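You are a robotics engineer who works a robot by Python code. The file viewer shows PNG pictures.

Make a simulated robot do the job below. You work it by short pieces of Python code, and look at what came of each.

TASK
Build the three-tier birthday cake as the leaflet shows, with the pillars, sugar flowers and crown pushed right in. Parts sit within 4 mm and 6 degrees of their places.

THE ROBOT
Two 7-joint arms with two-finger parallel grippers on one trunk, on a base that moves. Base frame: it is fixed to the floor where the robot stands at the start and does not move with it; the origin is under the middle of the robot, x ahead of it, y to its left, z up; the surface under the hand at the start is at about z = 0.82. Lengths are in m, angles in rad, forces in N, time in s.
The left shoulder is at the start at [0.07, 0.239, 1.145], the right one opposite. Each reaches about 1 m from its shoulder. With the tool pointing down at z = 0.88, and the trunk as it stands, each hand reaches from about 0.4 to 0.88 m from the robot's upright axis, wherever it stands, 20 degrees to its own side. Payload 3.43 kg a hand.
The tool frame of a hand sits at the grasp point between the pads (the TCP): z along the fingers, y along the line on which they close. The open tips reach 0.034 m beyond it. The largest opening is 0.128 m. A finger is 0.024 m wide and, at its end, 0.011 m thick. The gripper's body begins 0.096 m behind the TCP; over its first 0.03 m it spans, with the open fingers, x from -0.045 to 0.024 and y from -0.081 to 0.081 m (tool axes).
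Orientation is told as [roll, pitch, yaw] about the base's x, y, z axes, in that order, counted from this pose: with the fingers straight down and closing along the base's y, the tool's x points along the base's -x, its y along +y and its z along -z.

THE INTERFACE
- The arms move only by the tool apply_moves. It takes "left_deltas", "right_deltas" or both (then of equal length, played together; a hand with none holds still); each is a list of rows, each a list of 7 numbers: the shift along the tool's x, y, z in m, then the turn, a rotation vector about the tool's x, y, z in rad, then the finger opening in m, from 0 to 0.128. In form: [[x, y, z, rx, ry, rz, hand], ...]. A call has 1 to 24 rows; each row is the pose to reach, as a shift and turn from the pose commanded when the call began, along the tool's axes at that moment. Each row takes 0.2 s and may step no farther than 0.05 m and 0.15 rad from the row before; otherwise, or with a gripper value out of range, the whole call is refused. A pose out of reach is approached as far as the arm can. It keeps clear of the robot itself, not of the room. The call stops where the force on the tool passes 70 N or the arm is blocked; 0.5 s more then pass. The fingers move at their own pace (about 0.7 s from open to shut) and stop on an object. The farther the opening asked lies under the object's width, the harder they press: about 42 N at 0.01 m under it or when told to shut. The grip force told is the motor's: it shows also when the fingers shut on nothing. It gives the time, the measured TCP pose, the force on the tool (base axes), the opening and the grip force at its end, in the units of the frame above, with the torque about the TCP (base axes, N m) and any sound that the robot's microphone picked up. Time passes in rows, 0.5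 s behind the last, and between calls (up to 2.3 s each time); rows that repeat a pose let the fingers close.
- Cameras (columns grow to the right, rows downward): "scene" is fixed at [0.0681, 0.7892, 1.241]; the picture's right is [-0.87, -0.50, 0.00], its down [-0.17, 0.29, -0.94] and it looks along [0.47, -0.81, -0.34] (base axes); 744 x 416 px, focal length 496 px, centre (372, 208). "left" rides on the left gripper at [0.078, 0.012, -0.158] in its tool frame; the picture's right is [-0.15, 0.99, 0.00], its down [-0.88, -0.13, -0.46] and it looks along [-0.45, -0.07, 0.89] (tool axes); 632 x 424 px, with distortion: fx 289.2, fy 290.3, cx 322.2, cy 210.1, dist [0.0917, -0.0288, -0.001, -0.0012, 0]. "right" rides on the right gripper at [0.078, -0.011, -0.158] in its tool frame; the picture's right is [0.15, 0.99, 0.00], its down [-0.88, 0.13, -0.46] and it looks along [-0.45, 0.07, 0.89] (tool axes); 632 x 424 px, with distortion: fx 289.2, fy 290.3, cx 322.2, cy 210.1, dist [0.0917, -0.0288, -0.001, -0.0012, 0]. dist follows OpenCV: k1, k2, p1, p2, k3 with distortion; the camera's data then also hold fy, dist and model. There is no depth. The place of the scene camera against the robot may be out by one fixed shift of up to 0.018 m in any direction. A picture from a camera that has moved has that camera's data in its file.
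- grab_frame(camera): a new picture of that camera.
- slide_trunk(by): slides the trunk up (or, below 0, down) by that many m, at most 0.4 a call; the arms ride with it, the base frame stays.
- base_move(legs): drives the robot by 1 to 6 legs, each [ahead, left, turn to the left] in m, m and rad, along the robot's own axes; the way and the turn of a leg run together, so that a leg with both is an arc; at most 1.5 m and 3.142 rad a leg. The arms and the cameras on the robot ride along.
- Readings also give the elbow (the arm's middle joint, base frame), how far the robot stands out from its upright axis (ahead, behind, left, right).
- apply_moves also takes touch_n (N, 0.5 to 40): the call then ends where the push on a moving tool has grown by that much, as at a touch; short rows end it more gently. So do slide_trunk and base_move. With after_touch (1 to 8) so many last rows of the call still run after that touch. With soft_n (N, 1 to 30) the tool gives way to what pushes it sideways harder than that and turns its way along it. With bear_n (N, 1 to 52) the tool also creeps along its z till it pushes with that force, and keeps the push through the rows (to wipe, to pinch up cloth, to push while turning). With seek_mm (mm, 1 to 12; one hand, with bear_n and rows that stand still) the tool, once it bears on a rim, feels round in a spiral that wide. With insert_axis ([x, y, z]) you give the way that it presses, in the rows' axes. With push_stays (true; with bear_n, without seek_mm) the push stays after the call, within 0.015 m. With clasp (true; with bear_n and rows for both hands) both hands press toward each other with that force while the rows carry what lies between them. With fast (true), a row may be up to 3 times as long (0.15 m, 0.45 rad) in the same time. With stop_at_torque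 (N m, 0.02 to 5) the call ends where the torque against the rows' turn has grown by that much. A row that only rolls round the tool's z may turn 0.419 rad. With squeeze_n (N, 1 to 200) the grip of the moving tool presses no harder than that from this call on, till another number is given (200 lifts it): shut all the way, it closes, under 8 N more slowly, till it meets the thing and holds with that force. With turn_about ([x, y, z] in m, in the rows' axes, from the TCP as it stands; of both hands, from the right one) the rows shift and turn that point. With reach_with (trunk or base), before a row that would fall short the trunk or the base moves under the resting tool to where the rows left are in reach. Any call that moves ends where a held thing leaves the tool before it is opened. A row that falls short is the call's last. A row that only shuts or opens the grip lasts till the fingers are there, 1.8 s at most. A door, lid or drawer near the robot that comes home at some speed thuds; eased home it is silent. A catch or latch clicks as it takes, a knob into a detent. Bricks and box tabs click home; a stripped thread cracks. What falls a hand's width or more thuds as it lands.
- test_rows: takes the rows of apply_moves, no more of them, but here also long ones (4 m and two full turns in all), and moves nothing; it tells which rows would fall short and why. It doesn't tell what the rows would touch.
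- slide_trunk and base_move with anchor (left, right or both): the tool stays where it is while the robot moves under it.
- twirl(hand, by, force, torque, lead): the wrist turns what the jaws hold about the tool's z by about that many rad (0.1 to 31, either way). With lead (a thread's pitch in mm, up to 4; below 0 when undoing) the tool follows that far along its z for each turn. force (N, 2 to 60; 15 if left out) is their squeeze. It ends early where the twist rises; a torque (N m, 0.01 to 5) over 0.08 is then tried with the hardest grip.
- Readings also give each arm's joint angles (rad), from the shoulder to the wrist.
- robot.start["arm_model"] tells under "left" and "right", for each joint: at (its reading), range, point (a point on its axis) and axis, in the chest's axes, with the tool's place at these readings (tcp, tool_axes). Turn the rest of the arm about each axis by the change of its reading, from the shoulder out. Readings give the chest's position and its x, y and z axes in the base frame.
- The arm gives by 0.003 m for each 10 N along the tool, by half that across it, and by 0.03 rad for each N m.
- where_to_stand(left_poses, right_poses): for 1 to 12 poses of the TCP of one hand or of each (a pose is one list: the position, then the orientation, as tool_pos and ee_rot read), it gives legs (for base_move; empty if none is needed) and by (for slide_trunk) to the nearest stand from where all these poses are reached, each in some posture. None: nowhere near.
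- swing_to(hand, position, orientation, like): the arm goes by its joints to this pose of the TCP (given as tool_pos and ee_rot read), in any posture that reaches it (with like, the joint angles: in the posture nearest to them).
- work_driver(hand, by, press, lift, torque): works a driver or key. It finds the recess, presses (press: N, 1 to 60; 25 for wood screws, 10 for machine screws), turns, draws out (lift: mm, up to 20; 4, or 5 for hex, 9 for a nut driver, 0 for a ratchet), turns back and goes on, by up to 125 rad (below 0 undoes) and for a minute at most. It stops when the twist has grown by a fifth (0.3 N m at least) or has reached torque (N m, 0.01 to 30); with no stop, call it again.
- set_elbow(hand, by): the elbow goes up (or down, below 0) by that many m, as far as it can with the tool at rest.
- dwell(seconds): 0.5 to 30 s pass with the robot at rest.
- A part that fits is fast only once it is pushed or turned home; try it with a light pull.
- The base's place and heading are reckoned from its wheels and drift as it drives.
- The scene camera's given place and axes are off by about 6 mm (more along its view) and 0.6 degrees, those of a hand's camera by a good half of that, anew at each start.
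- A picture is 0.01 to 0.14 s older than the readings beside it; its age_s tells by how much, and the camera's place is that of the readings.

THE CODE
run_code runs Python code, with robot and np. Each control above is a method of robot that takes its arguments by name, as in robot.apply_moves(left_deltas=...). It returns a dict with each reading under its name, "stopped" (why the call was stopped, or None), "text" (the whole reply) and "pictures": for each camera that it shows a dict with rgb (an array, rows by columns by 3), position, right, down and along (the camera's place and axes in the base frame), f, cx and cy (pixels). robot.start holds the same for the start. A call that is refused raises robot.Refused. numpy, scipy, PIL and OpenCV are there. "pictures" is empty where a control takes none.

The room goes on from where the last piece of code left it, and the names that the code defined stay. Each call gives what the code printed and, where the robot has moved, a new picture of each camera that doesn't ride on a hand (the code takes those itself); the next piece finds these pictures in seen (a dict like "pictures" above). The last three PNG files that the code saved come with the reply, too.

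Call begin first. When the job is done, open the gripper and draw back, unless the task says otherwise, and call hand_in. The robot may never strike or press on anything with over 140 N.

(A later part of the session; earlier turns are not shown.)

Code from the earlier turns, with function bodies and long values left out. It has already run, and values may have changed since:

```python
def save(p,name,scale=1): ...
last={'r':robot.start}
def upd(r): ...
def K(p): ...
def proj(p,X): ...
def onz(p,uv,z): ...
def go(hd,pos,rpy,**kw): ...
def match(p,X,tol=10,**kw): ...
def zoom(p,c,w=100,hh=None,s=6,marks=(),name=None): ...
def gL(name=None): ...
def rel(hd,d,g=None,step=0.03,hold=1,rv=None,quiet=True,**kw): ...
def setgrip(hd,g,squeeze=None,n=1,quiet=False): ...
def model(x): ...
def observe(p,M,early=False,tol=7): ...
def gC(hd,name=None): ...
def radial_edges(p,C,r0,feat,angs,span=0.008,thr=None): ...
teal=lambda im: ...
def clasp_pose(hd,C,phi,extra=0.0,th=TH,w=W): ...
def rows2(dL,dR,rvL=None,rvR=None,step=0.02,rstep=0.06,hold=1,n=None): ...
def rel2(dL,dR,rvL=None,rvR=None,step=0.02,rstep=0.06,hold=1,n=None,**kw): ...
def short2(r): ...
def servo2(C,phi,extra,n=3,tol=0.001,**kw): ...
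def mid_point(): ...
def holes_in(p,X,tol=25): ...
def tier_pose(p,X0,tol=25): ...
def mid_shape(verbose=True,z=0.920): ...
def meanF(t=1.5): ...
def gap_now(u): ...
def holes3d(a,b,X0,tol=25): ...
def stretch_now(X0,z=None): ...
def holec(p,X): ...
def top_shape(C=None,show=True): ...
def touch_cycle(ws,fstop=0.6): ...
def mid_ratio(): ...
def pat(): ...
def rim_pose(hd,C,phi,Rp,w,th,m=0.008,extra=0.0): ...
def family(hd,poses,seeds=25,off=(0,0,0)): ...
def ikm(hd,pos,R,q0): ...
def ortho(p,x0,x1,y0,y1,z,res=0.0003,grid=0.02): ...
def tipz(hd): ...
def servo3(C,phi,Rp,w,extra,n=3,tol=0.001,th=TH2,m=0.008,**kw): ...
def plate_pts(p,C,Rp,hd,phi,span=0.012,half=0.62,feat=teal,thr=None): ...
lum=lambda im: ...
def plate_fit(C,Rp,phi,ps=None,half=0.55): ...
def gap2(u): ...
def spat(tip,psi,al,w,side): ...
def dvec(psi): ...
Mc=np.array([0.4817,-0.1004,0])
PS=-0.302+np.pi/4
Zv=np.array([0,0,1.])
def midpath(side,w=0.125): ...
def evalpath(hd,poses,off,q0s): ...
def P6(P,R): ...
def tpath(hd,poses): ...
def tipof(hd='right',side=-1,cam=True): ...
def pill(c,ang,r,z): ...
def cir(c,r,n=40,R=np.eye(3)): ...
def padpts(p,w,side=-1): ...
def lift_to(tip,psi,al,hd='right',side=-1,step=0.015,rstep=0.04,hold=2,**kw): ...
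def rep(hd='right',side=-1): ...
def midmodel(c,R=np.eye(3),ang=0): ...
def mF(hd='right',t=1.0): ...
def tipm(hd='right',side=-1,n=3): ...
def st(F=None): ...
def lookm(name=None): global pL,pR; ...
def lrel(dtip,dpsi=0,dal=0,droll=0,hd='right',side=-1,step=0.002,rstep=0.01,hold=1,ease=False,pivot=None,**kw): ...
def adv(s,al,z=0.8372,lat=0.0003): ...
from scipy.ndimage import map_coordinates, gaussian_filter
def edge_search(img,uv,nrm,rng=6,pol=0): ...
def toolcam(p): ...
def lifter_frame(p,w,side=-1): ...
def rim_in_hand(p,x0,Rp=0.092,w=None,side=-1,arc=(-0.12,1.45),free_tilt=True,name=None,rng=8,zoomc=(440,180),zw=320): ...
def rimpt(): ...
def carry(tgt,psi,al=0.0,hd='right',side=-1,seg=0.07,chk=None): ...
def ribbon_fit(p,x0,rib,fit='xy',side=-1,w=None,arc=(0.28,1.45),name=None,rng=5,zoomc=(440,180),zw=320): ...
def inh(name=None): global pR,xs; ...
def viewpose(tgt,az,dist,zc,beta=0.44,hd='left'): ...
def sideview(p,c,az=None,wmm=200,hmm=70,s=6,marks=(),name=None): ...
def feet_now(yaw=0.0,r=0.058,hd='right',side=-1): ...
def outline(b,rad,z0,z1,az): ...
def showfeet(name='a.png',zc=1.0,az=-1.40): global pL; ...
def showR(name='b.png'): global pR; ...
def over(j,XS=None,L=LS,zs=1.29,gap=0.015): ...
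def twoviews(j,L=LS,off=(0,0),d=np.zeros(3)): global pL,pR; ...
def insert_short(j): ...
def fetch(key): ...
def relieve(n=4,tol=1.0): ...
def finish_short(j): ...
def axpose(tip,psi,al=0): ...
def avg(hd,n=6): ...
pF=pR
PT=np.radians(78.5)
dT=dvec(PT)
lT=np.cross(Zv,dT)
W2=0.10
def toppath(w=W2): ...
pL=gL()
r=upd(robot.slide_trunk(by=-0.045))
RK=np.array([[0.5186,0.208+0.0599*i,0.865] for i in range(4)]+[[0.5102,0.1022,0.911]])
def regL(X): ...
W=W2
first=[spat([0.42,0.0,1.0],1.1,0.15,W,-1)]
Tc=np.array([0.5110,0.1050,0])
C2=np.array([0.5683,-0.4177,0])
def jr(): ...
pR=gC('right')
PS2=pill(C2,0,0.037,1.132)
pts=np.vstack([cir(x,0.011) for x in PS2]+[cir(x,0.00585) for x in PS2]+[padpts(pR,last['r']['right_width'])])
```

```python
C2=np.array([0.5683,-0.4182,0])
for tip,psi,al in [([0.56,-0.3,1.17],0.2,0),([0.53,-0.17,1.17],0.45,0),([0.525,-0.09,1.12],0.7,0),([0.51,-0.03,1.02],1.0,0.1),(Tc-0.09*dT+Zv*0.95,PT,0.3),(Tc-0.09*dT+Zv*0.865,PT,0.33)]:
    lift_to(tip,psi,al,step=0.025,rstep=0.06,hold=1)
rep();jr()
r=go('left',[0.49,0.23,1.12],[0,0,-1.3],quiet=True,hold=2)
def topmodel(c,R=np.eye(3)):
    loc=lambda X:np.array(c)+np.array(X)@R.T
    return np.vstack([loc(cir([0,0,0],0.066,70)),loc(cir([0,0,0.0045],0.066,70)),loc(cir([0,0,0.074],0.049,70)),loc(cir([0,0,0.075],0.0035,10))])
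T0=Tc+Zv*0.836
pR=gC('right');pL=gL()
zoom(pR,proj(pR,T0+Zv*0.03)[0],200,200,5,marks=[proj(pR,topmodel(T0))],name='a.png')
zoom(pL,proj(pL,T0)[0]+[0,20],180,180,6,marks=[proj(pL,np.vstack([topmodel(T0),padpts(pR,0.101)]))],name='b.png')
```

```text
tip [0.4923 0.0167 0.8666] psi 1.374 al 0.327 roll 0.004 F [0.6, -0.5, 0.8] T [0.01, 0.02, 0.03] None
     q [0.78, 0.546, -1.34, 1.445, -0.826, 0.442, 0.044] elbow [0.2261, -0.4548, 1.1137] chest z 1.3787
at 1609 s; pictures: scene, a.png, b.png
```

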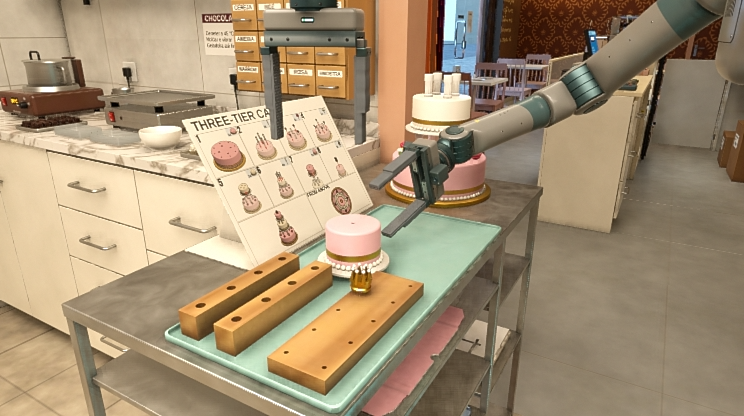

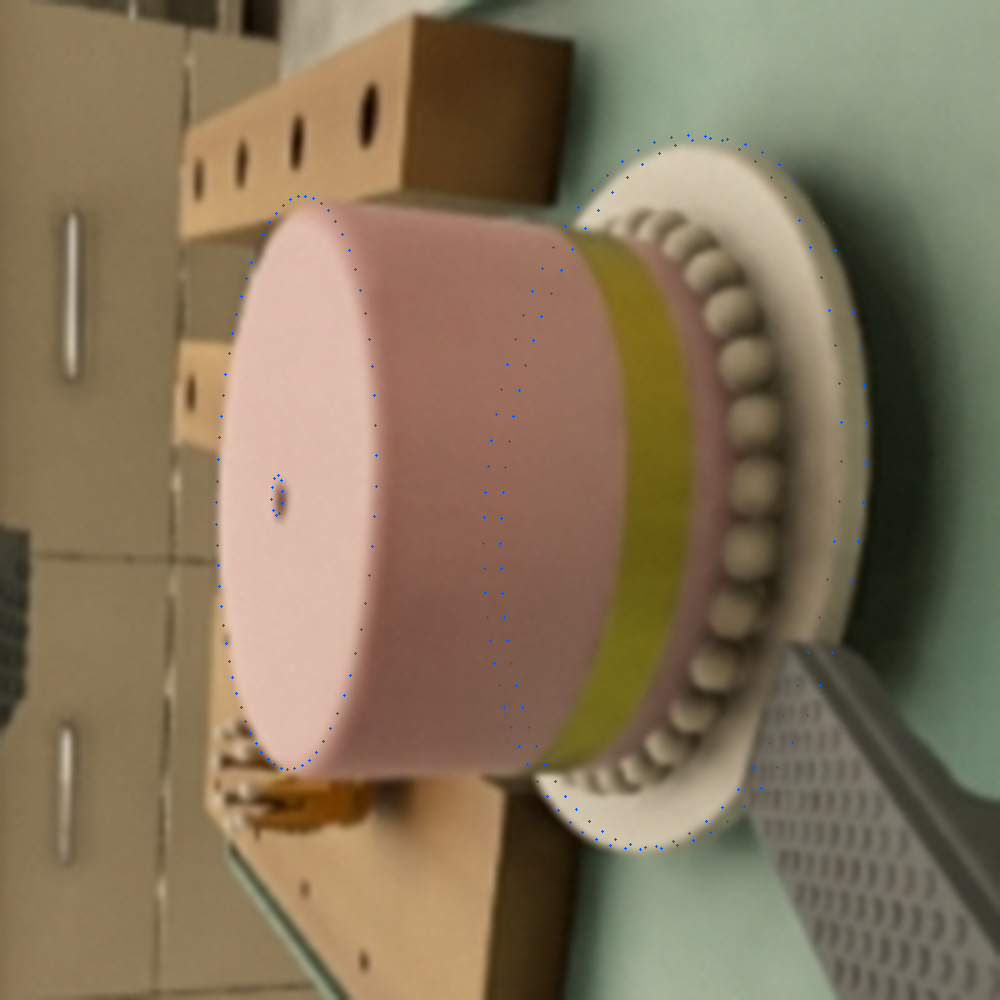

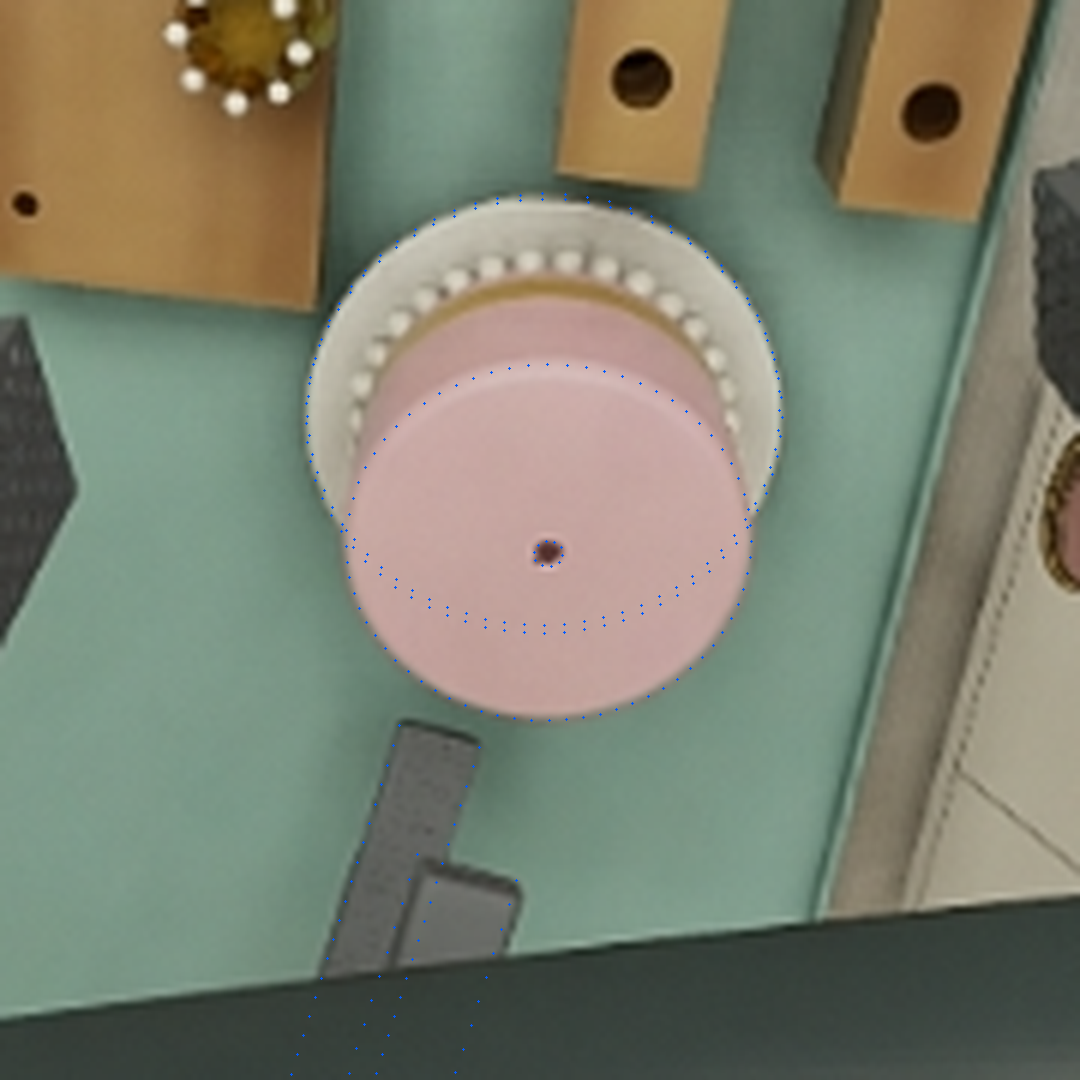

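```python
Mc_mid,PS_mid=Mc.copy(),PS
Mc=Tc+0.0007*lT;PS=PT;dP=dT;lP=lT
t=tipm();r=lrel(Mc-0.084*dP+Zv*0.841-t[0],dal=0.33-t[2],dpsi=PS-t[1],droll=-t[3],step=0.003,touch_n=4);st()
t=tipm();e=Mc-0.076*dP-t[0];e[2]=-0.002;r=lrel(e,step=0.002,touch_n=4);st()
for i in range(12):
    r=rel('right',[0,0,-0.0007],hold=1)
    F=mF()
    if F[2]>0.7: break
t,F=st(F);zfloor=t[0][2]
for i in range(7):
    r=rel('right',dP*0.0025,step=0.00125,hold=1,touch_n=6)
    if r['stopped']: print(r['stopped'])
    t,F=st()
    if r['stopped'] or F@dP<-1.5 or F[2]>5 or (t[0]-Mc)@dP>-0.060: break
pR=gC('right');pL=gL()
zoom(pR,proj(pR,T0+Zv*0.02)[0],200,200,5,marks=[proj(pR,topmodel(Mc+Zv*0.836))],name='a.png')
zoom(pL,proj(pL,T0)[0]+[0,20],180,180,6,marks=[proj(pL,topmodel(T0))],name='b.png')
```

```text
s -84.6 lat -1.0 z 0.8412 psi 1.364 al 0.338 roll -0.001 | F along -0.06 lat 0.06 z 0.07 [0.01, -0.03, -0.01] None
s -74.6 lat -0.8 z 0.8382 psi 1.366 al 0.334 roll -0.002 | F along -0.09 lat -0.15 z 0.11 [0.02, 0.0, 0.01] None
s -75.8 lat -1.1 z 0.8351 psi 1.363 al 0.334 roll -0.004 | F along 0.71 lat -1.34 z 2.20 [0.09, -0.08, -0.01] None
s -73.7 lat -0.8 z 0.8342 psi 1.365 al 0.340 roll 0.000 | F along -1.64 lat -0.23 z 1.60 [-0.04, 0.0, 0.02] None
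at 1628 s; pictures: scene, a.png, b.png
```

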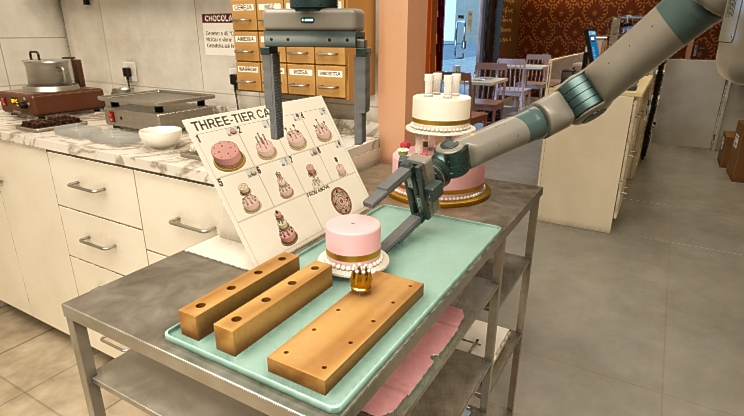

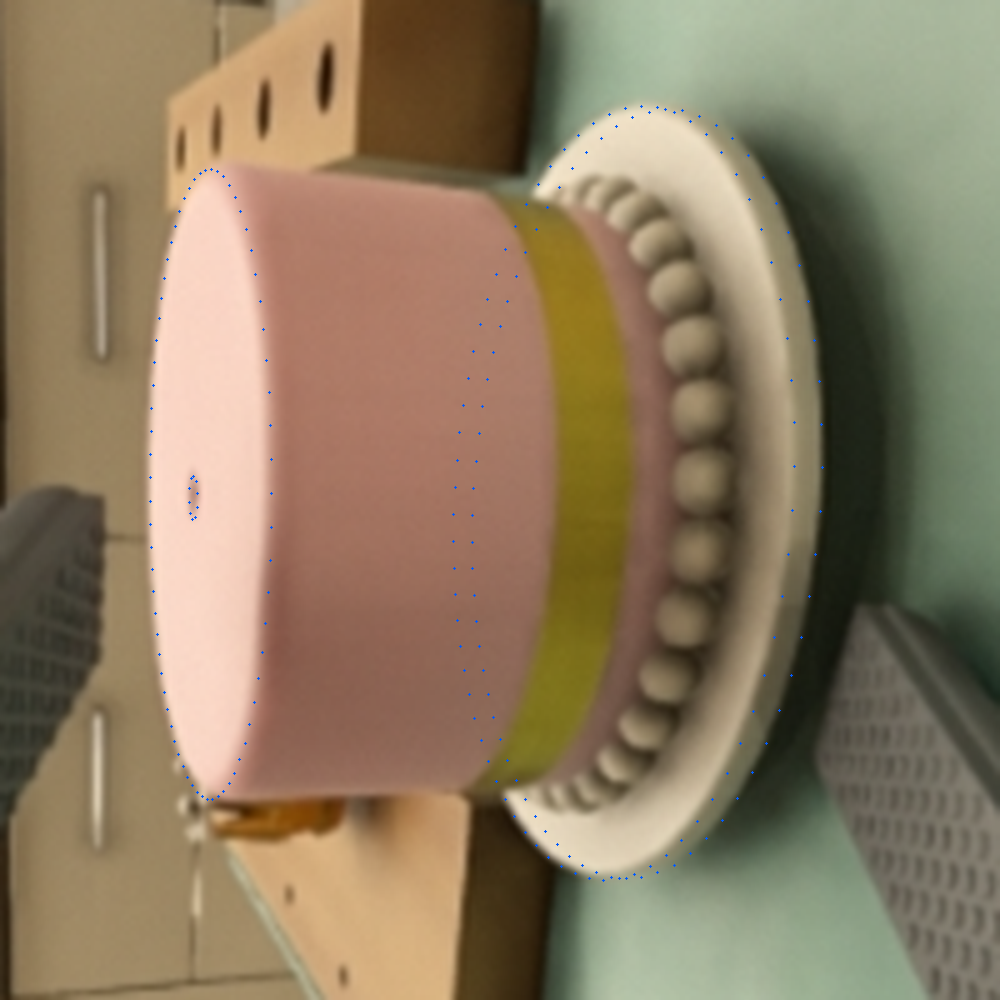

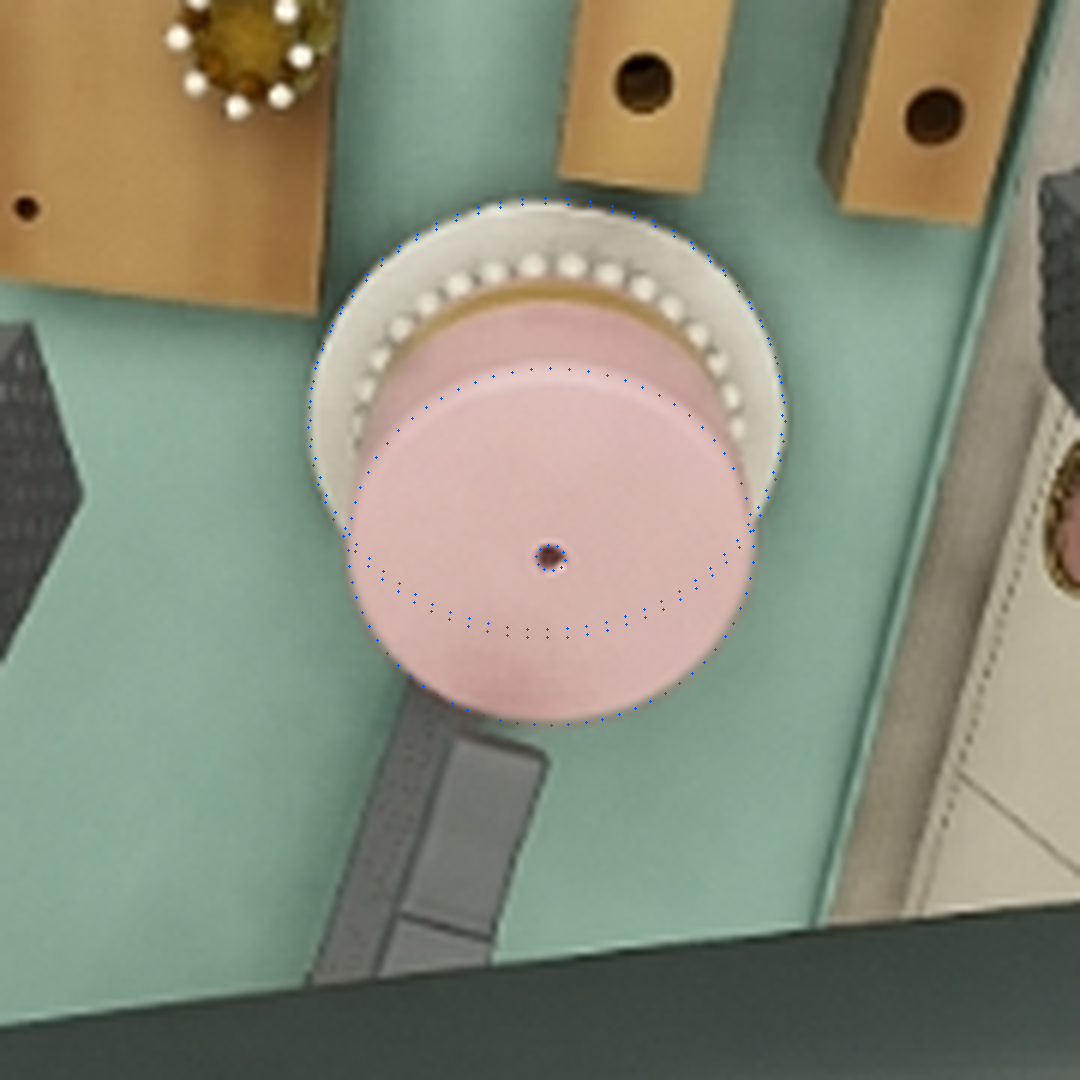

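```python
def pearl_phase(p,c,R=np.eye(3),n=32,r=0.0515,h=0.0095,span=0.6,name=None):
    "angle (mod 2pi/n) of the pearls in the frame R, from the dark gaps"
    v=R.T@(p['position']-c);a0=np.arctan2(v[1],v[0])
    th=a0+np.linspace(-span,span,400);g=p['rgb'].astype(float).mean(2);rows=[]
    for dh in np.linspace(-0.003,0.003,7):
        uv=proj(p,c+np.c_[r*np.cos(th),r*np.sin(th),0*th+h+dh]@R.T);rows.append(map_coordinates(g,[uv[:,1],uv[:,0]],order=3))
    s=np.mean(rows,0);s=s/gaussian_filter(s,50)-1;w=np.hanning(400)
    d=np.minimum(s,0);out=[]
    for nn in (n-2,n,n+2): out.append(abs((w*(d-np.average(d,weights=w))*np.exp(1j*nn*th)).sum()))
    z=(w*(d-np.average(d,weights=w))*np.exp(1j*n*th)).sum()
    return np.angle(z)/n,np.round(out,2)
Told=np.array([0.5102,0.1022,0.836])+0.0014*np.cross(Zv,dvec(0.979))
ph,o=pearl_phase(pF,Told);print('low view: pearls at',np.degrees(ph),'mod 11.25; feet 33.5 ->',33.5%11.25-11.25,o)
Fr=np.c_[dP,lP,Zv]
ph,o=pearl_phase(pR,Mc+Zv*0.836,Fr);print('now, against PS:',np.degrees(ph),o)
def toph():
    p=gL();m=match(p,(T0+Zv*0.075)[None],14,amin=4)
    if not m: print('   hole not seen');return
    d=onz(p,m[0][1],0.911)[0]-(T0+Zv*0.075);print('   top hole along %.1f lat %.1f'%(d@dP*1000,d@lP*1000));return d
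toph()
for i in range(6):
    r=rel('right',dP*0.0025+(Zv*0.0003+lP*0.0005 if i==0 else 0),step=0.00125,hold=1,touch_n=6)
    if r['stopped']: print(r['stopped'])
    t,F=st();d=toph()
    if r['stopped'] or F@dP<-4 or F[2]>5 or (t[0]-Mc)@dP>-0.061 or d is None or d@dP>0.003: break
pR=gC('right');zoom(pR,proj(pR,T0+Zv*0.02)[0],200,200,5,marks=[proj(pR,topmodel(Mc+Zv*0.836))],name='a.png')
```

```text
low view: pearls at -0.5485377568251096 mod 11.25; feet 33.5 -> -0.25 [9.76 9.22 7.1 ]
now, against PS: 1.310652269397022 [17.89 16.34 11.89]
   top hole along 0.4 lat 0.4
s -71.5 lat -0.2 z 0.8342 psi 1.364 al 0.338 roll -0.000 | F along -1.20 lat 0.03 z 1.03 [-0.07, 0.0, -0.03] None
   top hole along 0.4 lat 0.3
s -69.4 lat 0.3 z 0.8335 psi 1.365 al 0.339 roll -0.001 | F along -1.10 lat 0.38 z 0.92 [-0.06, 0.02, 0.02] None
   top hole along 0.5 lat 0.4
s -66.2 lat 0.4 z 0.8340 psi 1.366 al 0.339 roll 0.000 | F along -1.13 lat -0.10 z 1.10 [-0.03, 0.0, -0.01] None
   top hole along 0.5 lat 0.4
s -63.3 lat 0.6 z 0.8335 psi 1.363 al 0.338 roll -0.003 | F along -0.75 lat 0.21 z 0.84 [-0.06, 0.06, 0.03] None
   top hole along 0.5 lat 0.4
s -63.2 lat 0.6 z 0.8334 psi 1.362 al 0.341 roll -0.002 | F along -3.59 lat 0.90 z 2.45 [-0.22, 0.07, 0.03] None
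   hole not seen
at 1638 s; pictures: scene, a.png
```

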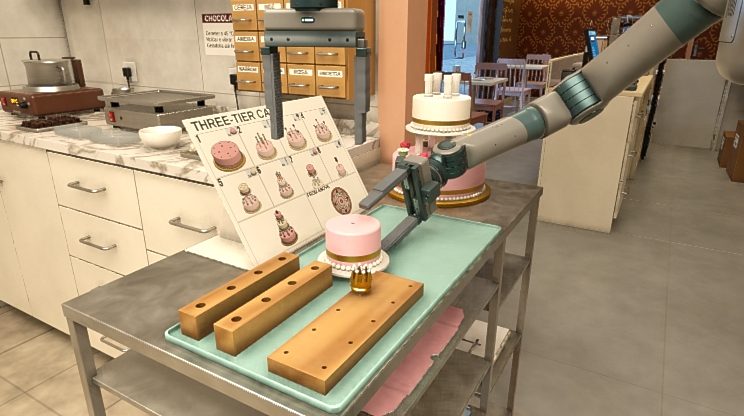

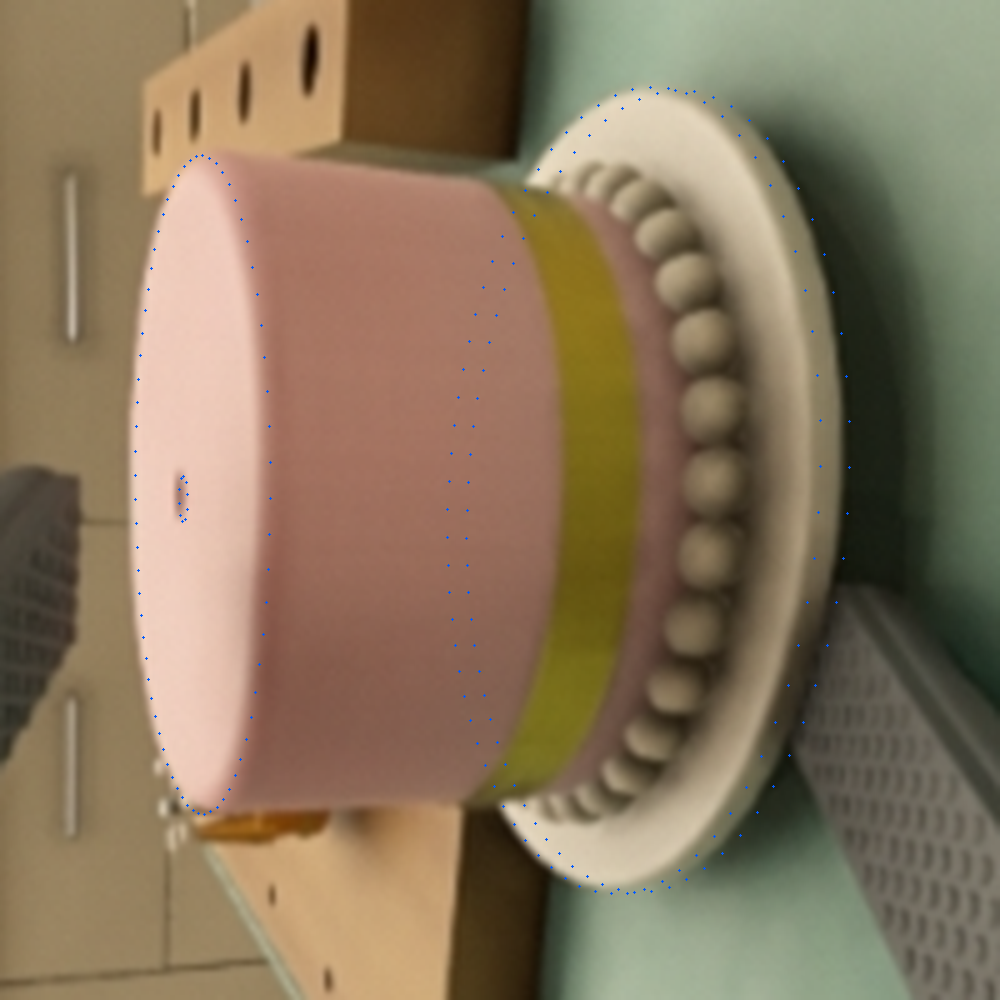

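```python
for d,dz in ((0.0,0.0012),(0.001,0.0008),(0.002,0.0),(0.003,0)):
    r=rel('right',dP*d+Zv*dz,step=0.001,hold=1,touch_n=6)
    if r['stopped']: print(r['stopped'])
    t,F=st();toph()
    if r['stopped'] or F@dP<-4 or F[2]>5: break
pR=gC('right');pL=gL()
zoom(pR,proj(pR,T0+Zv*0.02)[0],200,200,5,marks=[proj(pR,topmodel(Mc+Zv*0.836))],name='a.png')
zoom(pL,proj(pL,T0)[0]+[0,20],180,180,6,marks=[proj(pL,topmodel(T0))],name='b.png')
for n in (28,30,31,32): print(n,pearl_phase(pF,Told,n=n,span=0.8))
```

```text
s -59.8 lat 1.0 z 0.8347 psi 1.365 al 0.340 roll 0.001 | F along -0.77 lat -0.13 z -0.86 [-0.06, 0.02, 0.01] None
   top hole along 3.4 lat 0.5
s -59.4 lat 0.2 z 0.8352 psi 1.363 al 0.338 roll -0.001 | F along -0.59 lat -0.12 z -1.00 [-0.06, 0.01, 0.01] None
   top hole along 4.1 lat 0.5
s -58.3 lat 0.2 z 0.8368 psi 1.365 al 0.336 roll -0.000 | F along -0.87 lat 0.13 z -1.03 [-0.08, 0.05, -0.03] None
   top hole along 5.1 lat 0.5
s -54.6 lat 1.0 z 0.8362 psi 1.364 al 0.338 roll -0.001 | F along -0.92 lat -0.09 z -0.59 [-0.03, 0.0, -0.01] None
   top hole along 6.1 lat 0.4
28 (np.float64(0.07995203190099545), array([ 3.68,  7.94, 10.3 ]))
30 (np.float64(-0.07119003458484154), array([ 7.94, 10.3 ,  9.13]))
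31 (np.float64(0.06274269546087492), array([ 9.51, 10.15,  7.48]))
32 (np.float64(-0.008634964270760314), array([10.3 ,  9.13,  5.55]))
at 1645 s; pictures: scene, a.png, b.png
```

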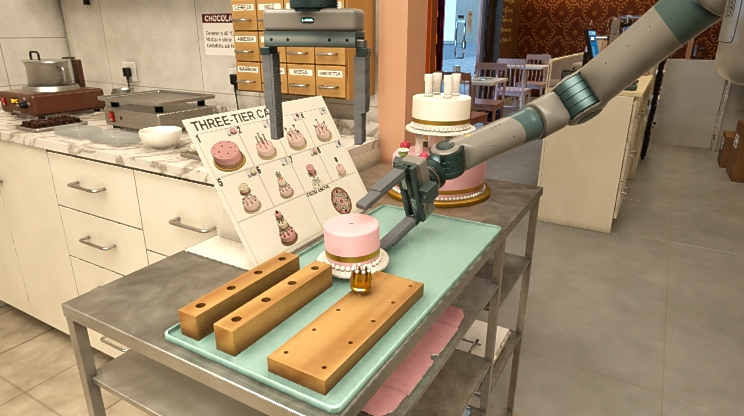

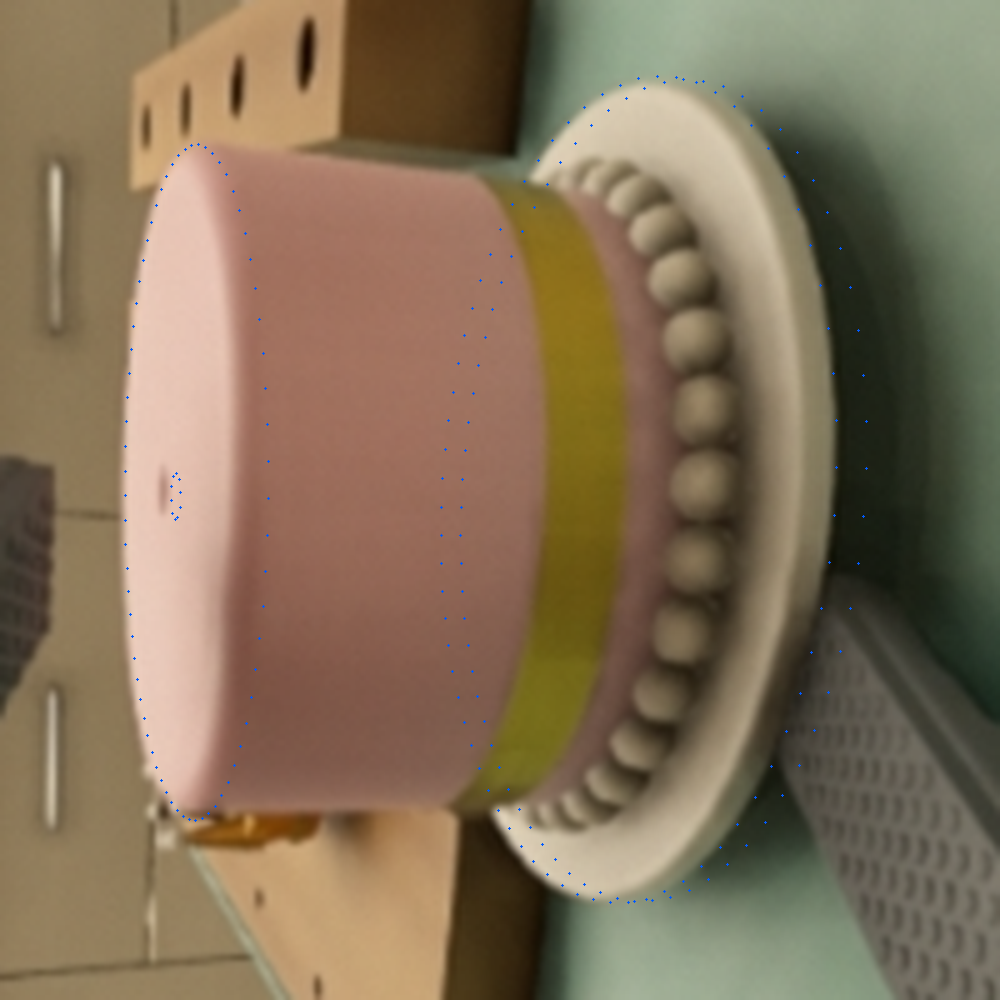

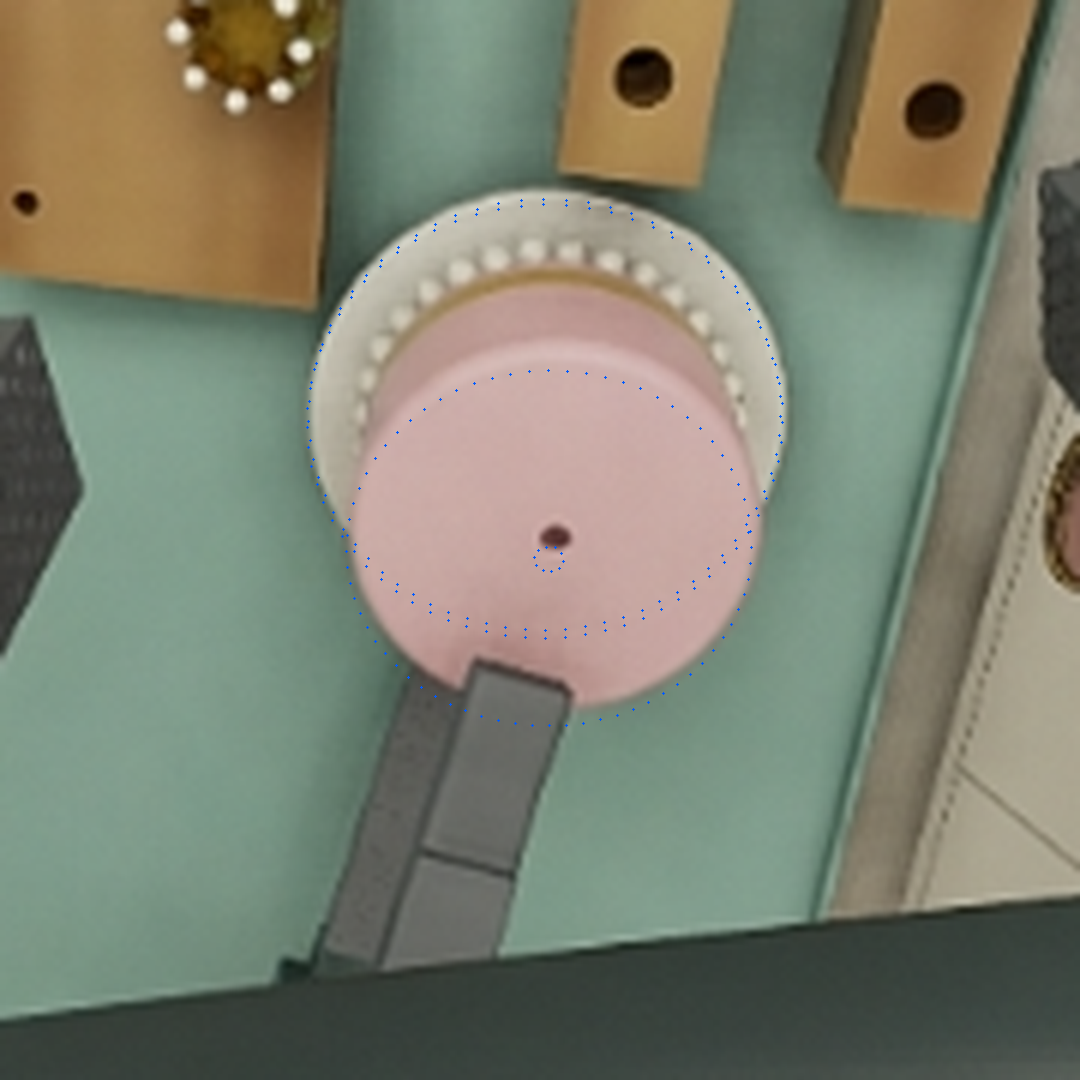

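```python
def adv(s,al,z=0.8362,lat=0.0002):
    t=tipm();tgt=Mc+dP*s+lP*lat+Zv*z
    e=tgt-t[0];e=e-lP*(e@lP)*0.4-Zv*e[2]*0.3
    r=lrel(e,dal=al-t[2],droll=-t[3]*0.5,dpsi=(PS-t[1])*0.5,touch_n=5)
    if r['stopped']: print(r['stopped'])
    t,F=st()
    return not(r['stopped'] or F@dP<-2.5 or F[2]>1.5)
for s,al in ((-0.049,0.26),(-0.038,0.20),(-0.022,0.17),(-0.005,0.155),(0.012,0.15)):
    if not adv(s,al): break
pR=gC('right');pL=gL()
t=tipm();s0=-(t[0]-Mc)@dP+0.005
print(rim_in_hand(pR,[s0,0,-0.03,0],Rp=0.066,arc=(0.3,1.6),name='a.png',zoomc=(400,190),zw=260))
zoom(pL,proj(pL,T0)[0]+[0,20],180,180,6,marks=[proj(pL,topmodel(T0))],name='b.png')
```

```text
s -48.8 lat -0.6 z 0.8359 psi 1.366 al 0.258 roll -0.007 | F along 0.09 lat 0.32 z -0.84 [0.01, 0.02, -0.03] None
s -37.0 lat -0.2 z 0.8356 psi 1.370 al 0.205 roll 0.002 | F along -0.59 lat 0.05 z -0.99 [-0.01, -0.01, 0.0] None
s -22.6 lat -0.2 z 0.8367 psi 1.369 al 0.173 roll 0.002 | F along -0.23 lat 0.12 z -0.72 [0.01, 0.01, -0.03] None
s -6.4 lat -0.6 z 0.8354 psi 1.377 al 0.146 roll -0.003 | F along -0.31 lat -0.01 z -0.80 [0.02, 0.02, -0.04] None
s 13.1 lat 1.5 z 0.8354 psi 1.369 al 0.147 roll 0.000 | F along -0.07 lat -0.02 z -0.95 [0.02, -0.01, -0.02] None
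(array([-0.0075,  0.0006, -0.0105, -0.0022]), np.int64(56), np.float64(0.6062295572653433))
at 1661 s; pictures: scene, a.png, b.png
```

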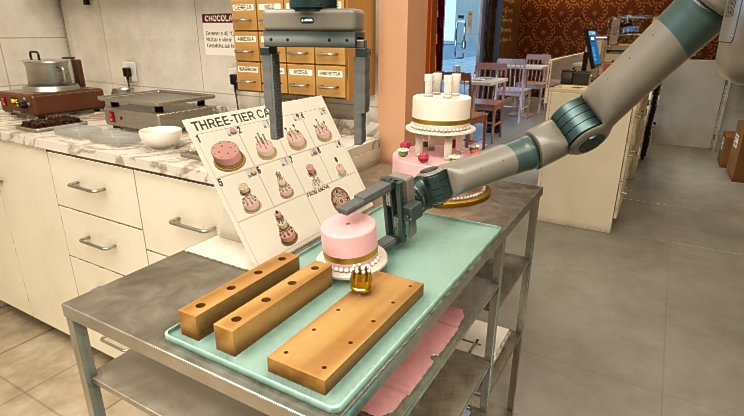

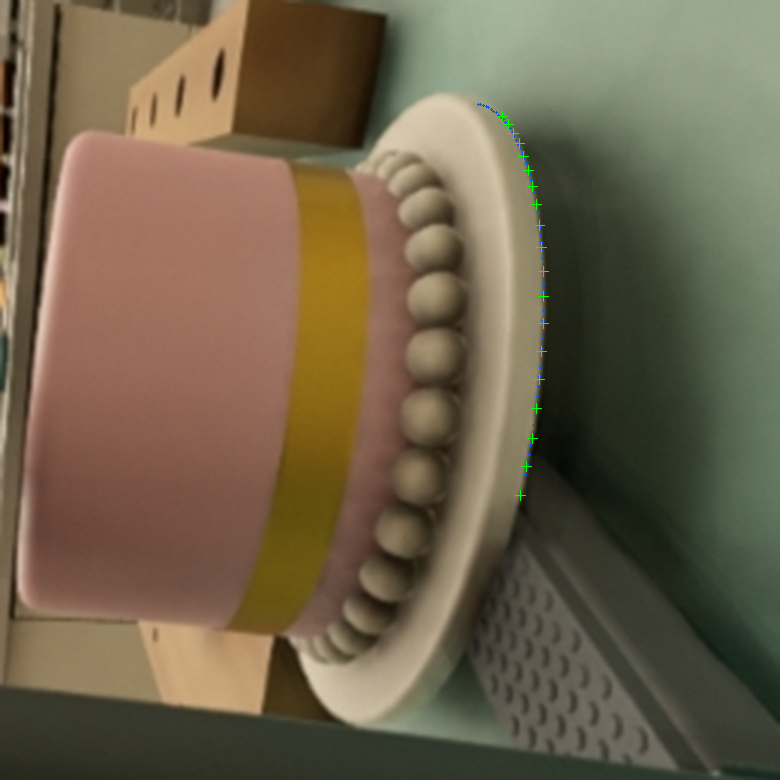

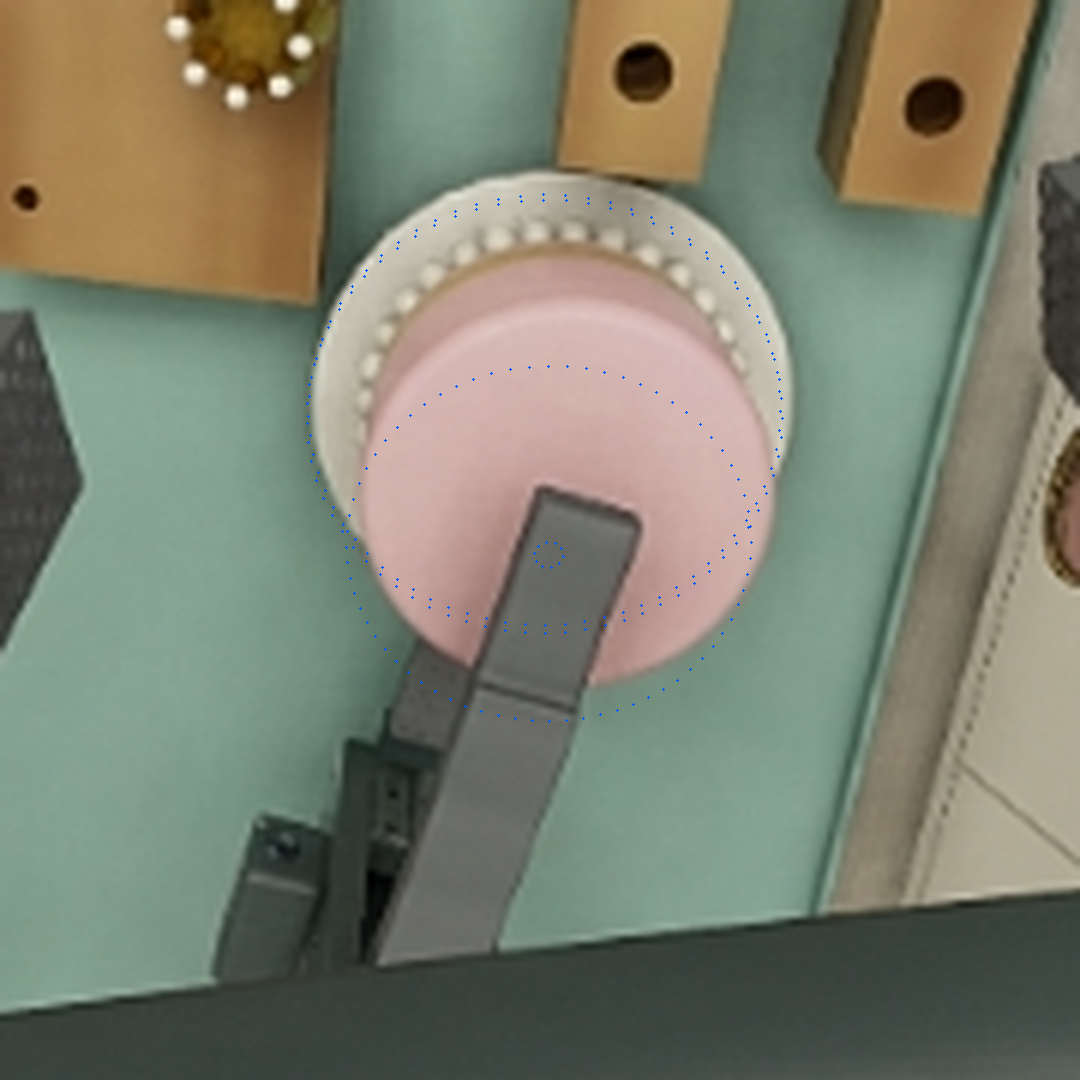

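```python
adv(0.021,0.155,z=0.8352,lat=0.0015)
adv(0.028,0.155,z=0.8352,lat=0.0015)
pR=gC('right');pL=gL()
o=rim_in_hand(pR,[-0.021,0,-0.01,0],Rp=0.066,arc=(0.35,1.5),name='a.png',zoomc=(420,190),zw=260);print(o)
O,F_=lifter_frame(pR,last['r']['right_width'])
print('pearl against the finger',np.degrees(pearl_phase(pR,O+F_@np.r_[o[0][:2],0.001],F_,n=30)[0]),'(1.4 = feet square)')
zoom(pL,proj(pL,T0)[0]+[0,20],180,180,6,marks=[proj(pL,topmodel(T0))],name='b.png')
```

```text
s 20.3 lat 1.5 z 0.8366 psi 1.370 al 0.160 roll 0.001 | F along -0.14 lat -0.15 z -0.45 [0.07, -0.01, 0.01] None
s 27.4 lat 1.1 z 0.8353 psi 1.368 al 0.161 roll 0.001 | F along -2.93 lat 0.03 z 1.89 [-0.09, 0.01, 0.02] None
(array([-0.0197,  0.0001, -0.003 , -0.0023]), np.int64(59), np.float64(0.11357896718712324))
pearl against the finger 0.4199969490813889 (1.4 = feet square)
at 1665 s; pictures: scene, a.png, b.png
```

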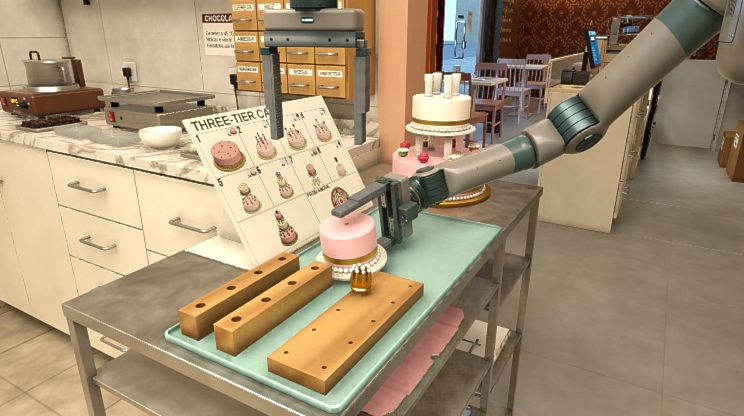

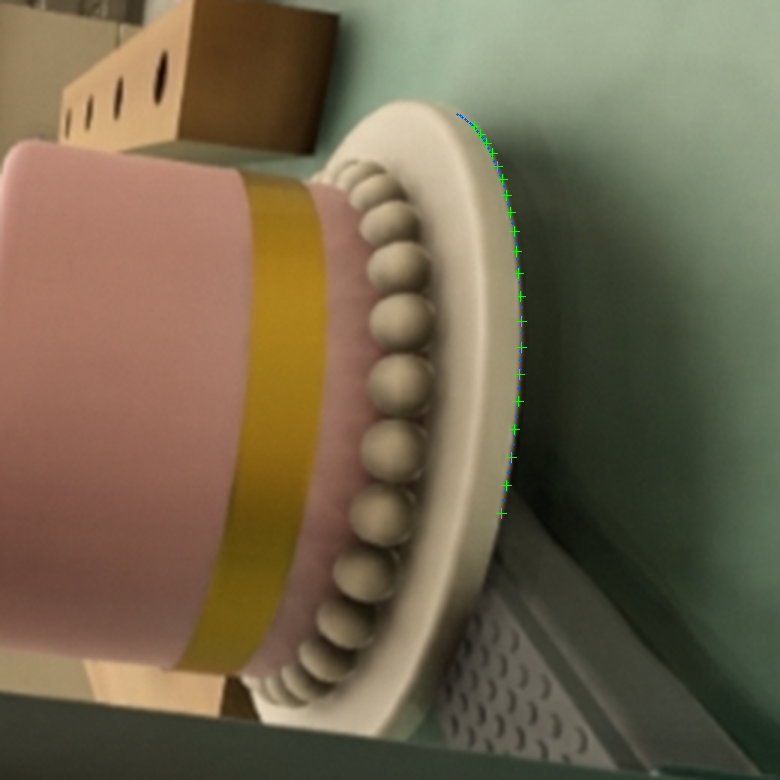

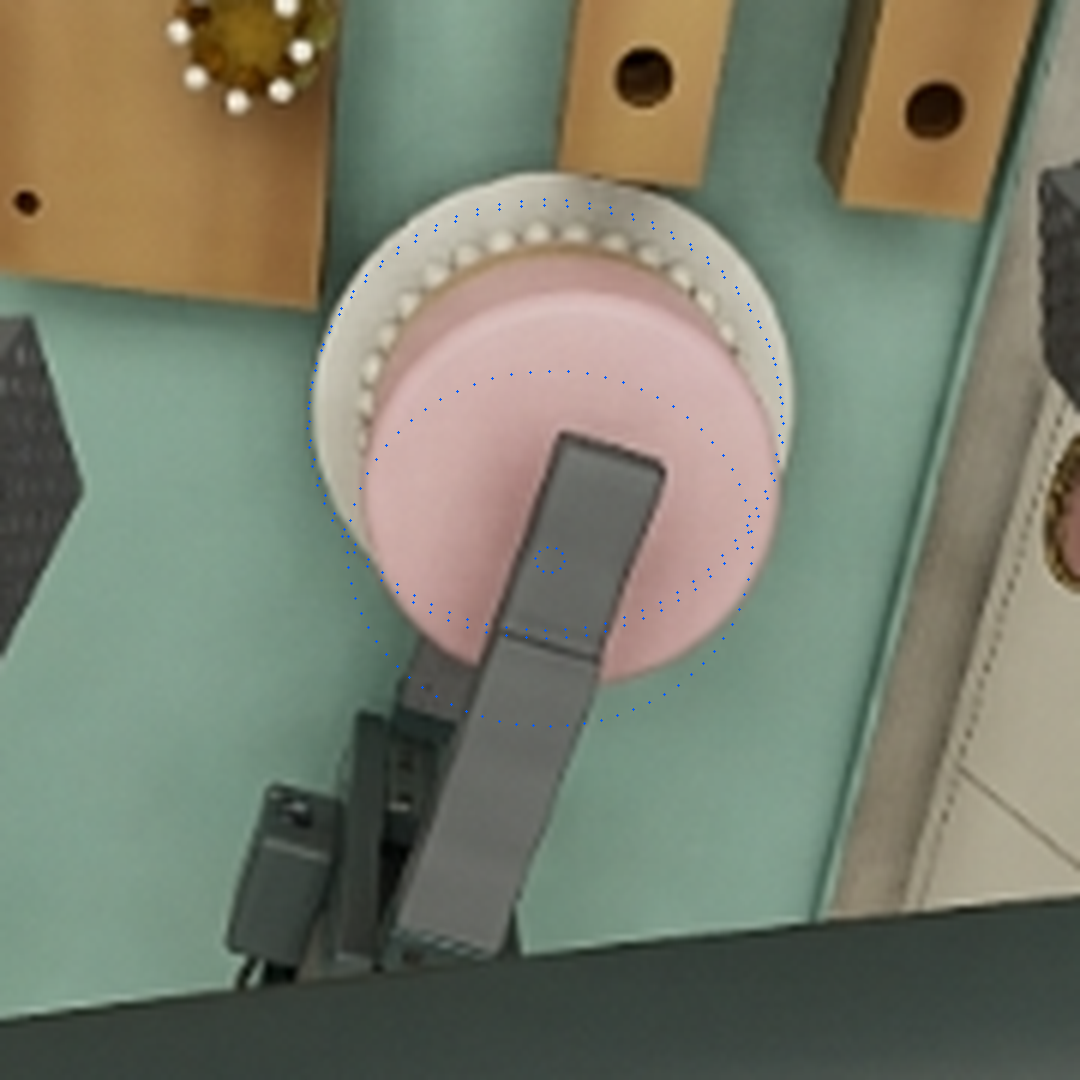

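```python
def rimpt():
    t=tipm(n=1);return t[0]-0.086*(dvec(t[1])*np.cos(t[2])-Zv*np.sin(t[2]))
xs=o[0].copy()
for k in range(4):
    r=lrel(Zv*0.004-dP*(0.0 if k==0 else 0.0015),dal=-0.040,pivot=rimpt(),rstep=0.006,step=0.001,hold=1)
    t,F=st()
    pR=gC('right');o=rim_in_hand(pR,[xs[0],xs[1],0,0],Rp=0.066,arc=(0.35,1.4),name='a.png',zoomc=(420,190),zw=260,free_tilt=False,rng=4);xs=o[0];print('   ',o)
    if r['stopped'] or abs(xs[1])>0.003: break
o2=ribbon_fit(pR,xs[:2],[0.0503,0.0214,0.0332],fit='rib',rng=10,arc=(0.15,1.35),name='b.png',zoomc=(420,190),zw=260);print(o2)
```

```text
s 28.6 lat 2.1 z 0.8416 psi 1.370 al 0.124 roll -0.000 | F along 0.06 lat -0.14 z -3.12 [-0.02, 0.0, 0.01] None
    (array([-0.0215, -0.001 , -0.    , -0.    ]), np.int64(57), np.float64(0.09786217291378518))
s 29.0 lat 0.5 z 0.8484 psi 1.370 al 0.080 roll 0.000 | F along -0.10 lat 0.08 z -3.49 [-0.05, 0.02, 0.05] None
    (array([-0.0215, -0.001 ,  0.    ,  0.    ]), np.int64(49), np.float64(0.09572751896698495))
s 26.5 lat 0.3 z 0.8552 psi 1.369 al 0.038 roll -0.001 | F along -0.05 lat 0.17 z -3.43 [-0.02, 0.01, 0.01] None
    (array([-0.0215, -0.0009, -0.    ,  0.    ]), np.int64(46), np.float64(0.11231253359666335))
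s 24.5 lat -0.2 z 0.8635 psi 1.370 al 0.005 roll -0.001 | F along -0.09 lat -0.20 z -3.44 [-0.05, 0.0, 0.01] None
    (array([-0.0214, -0.001 , -0.    , -0.    ]), np.int64(42), np.float64(0.10730964406192937))
(array([-0.0214, -0.001 ]), array([0.0506, 0.0214, 0.0331]), np.int64(80), np.float64(0.10397322406395805))
at 1677 s; pictures: scene, a.png, b.png
```

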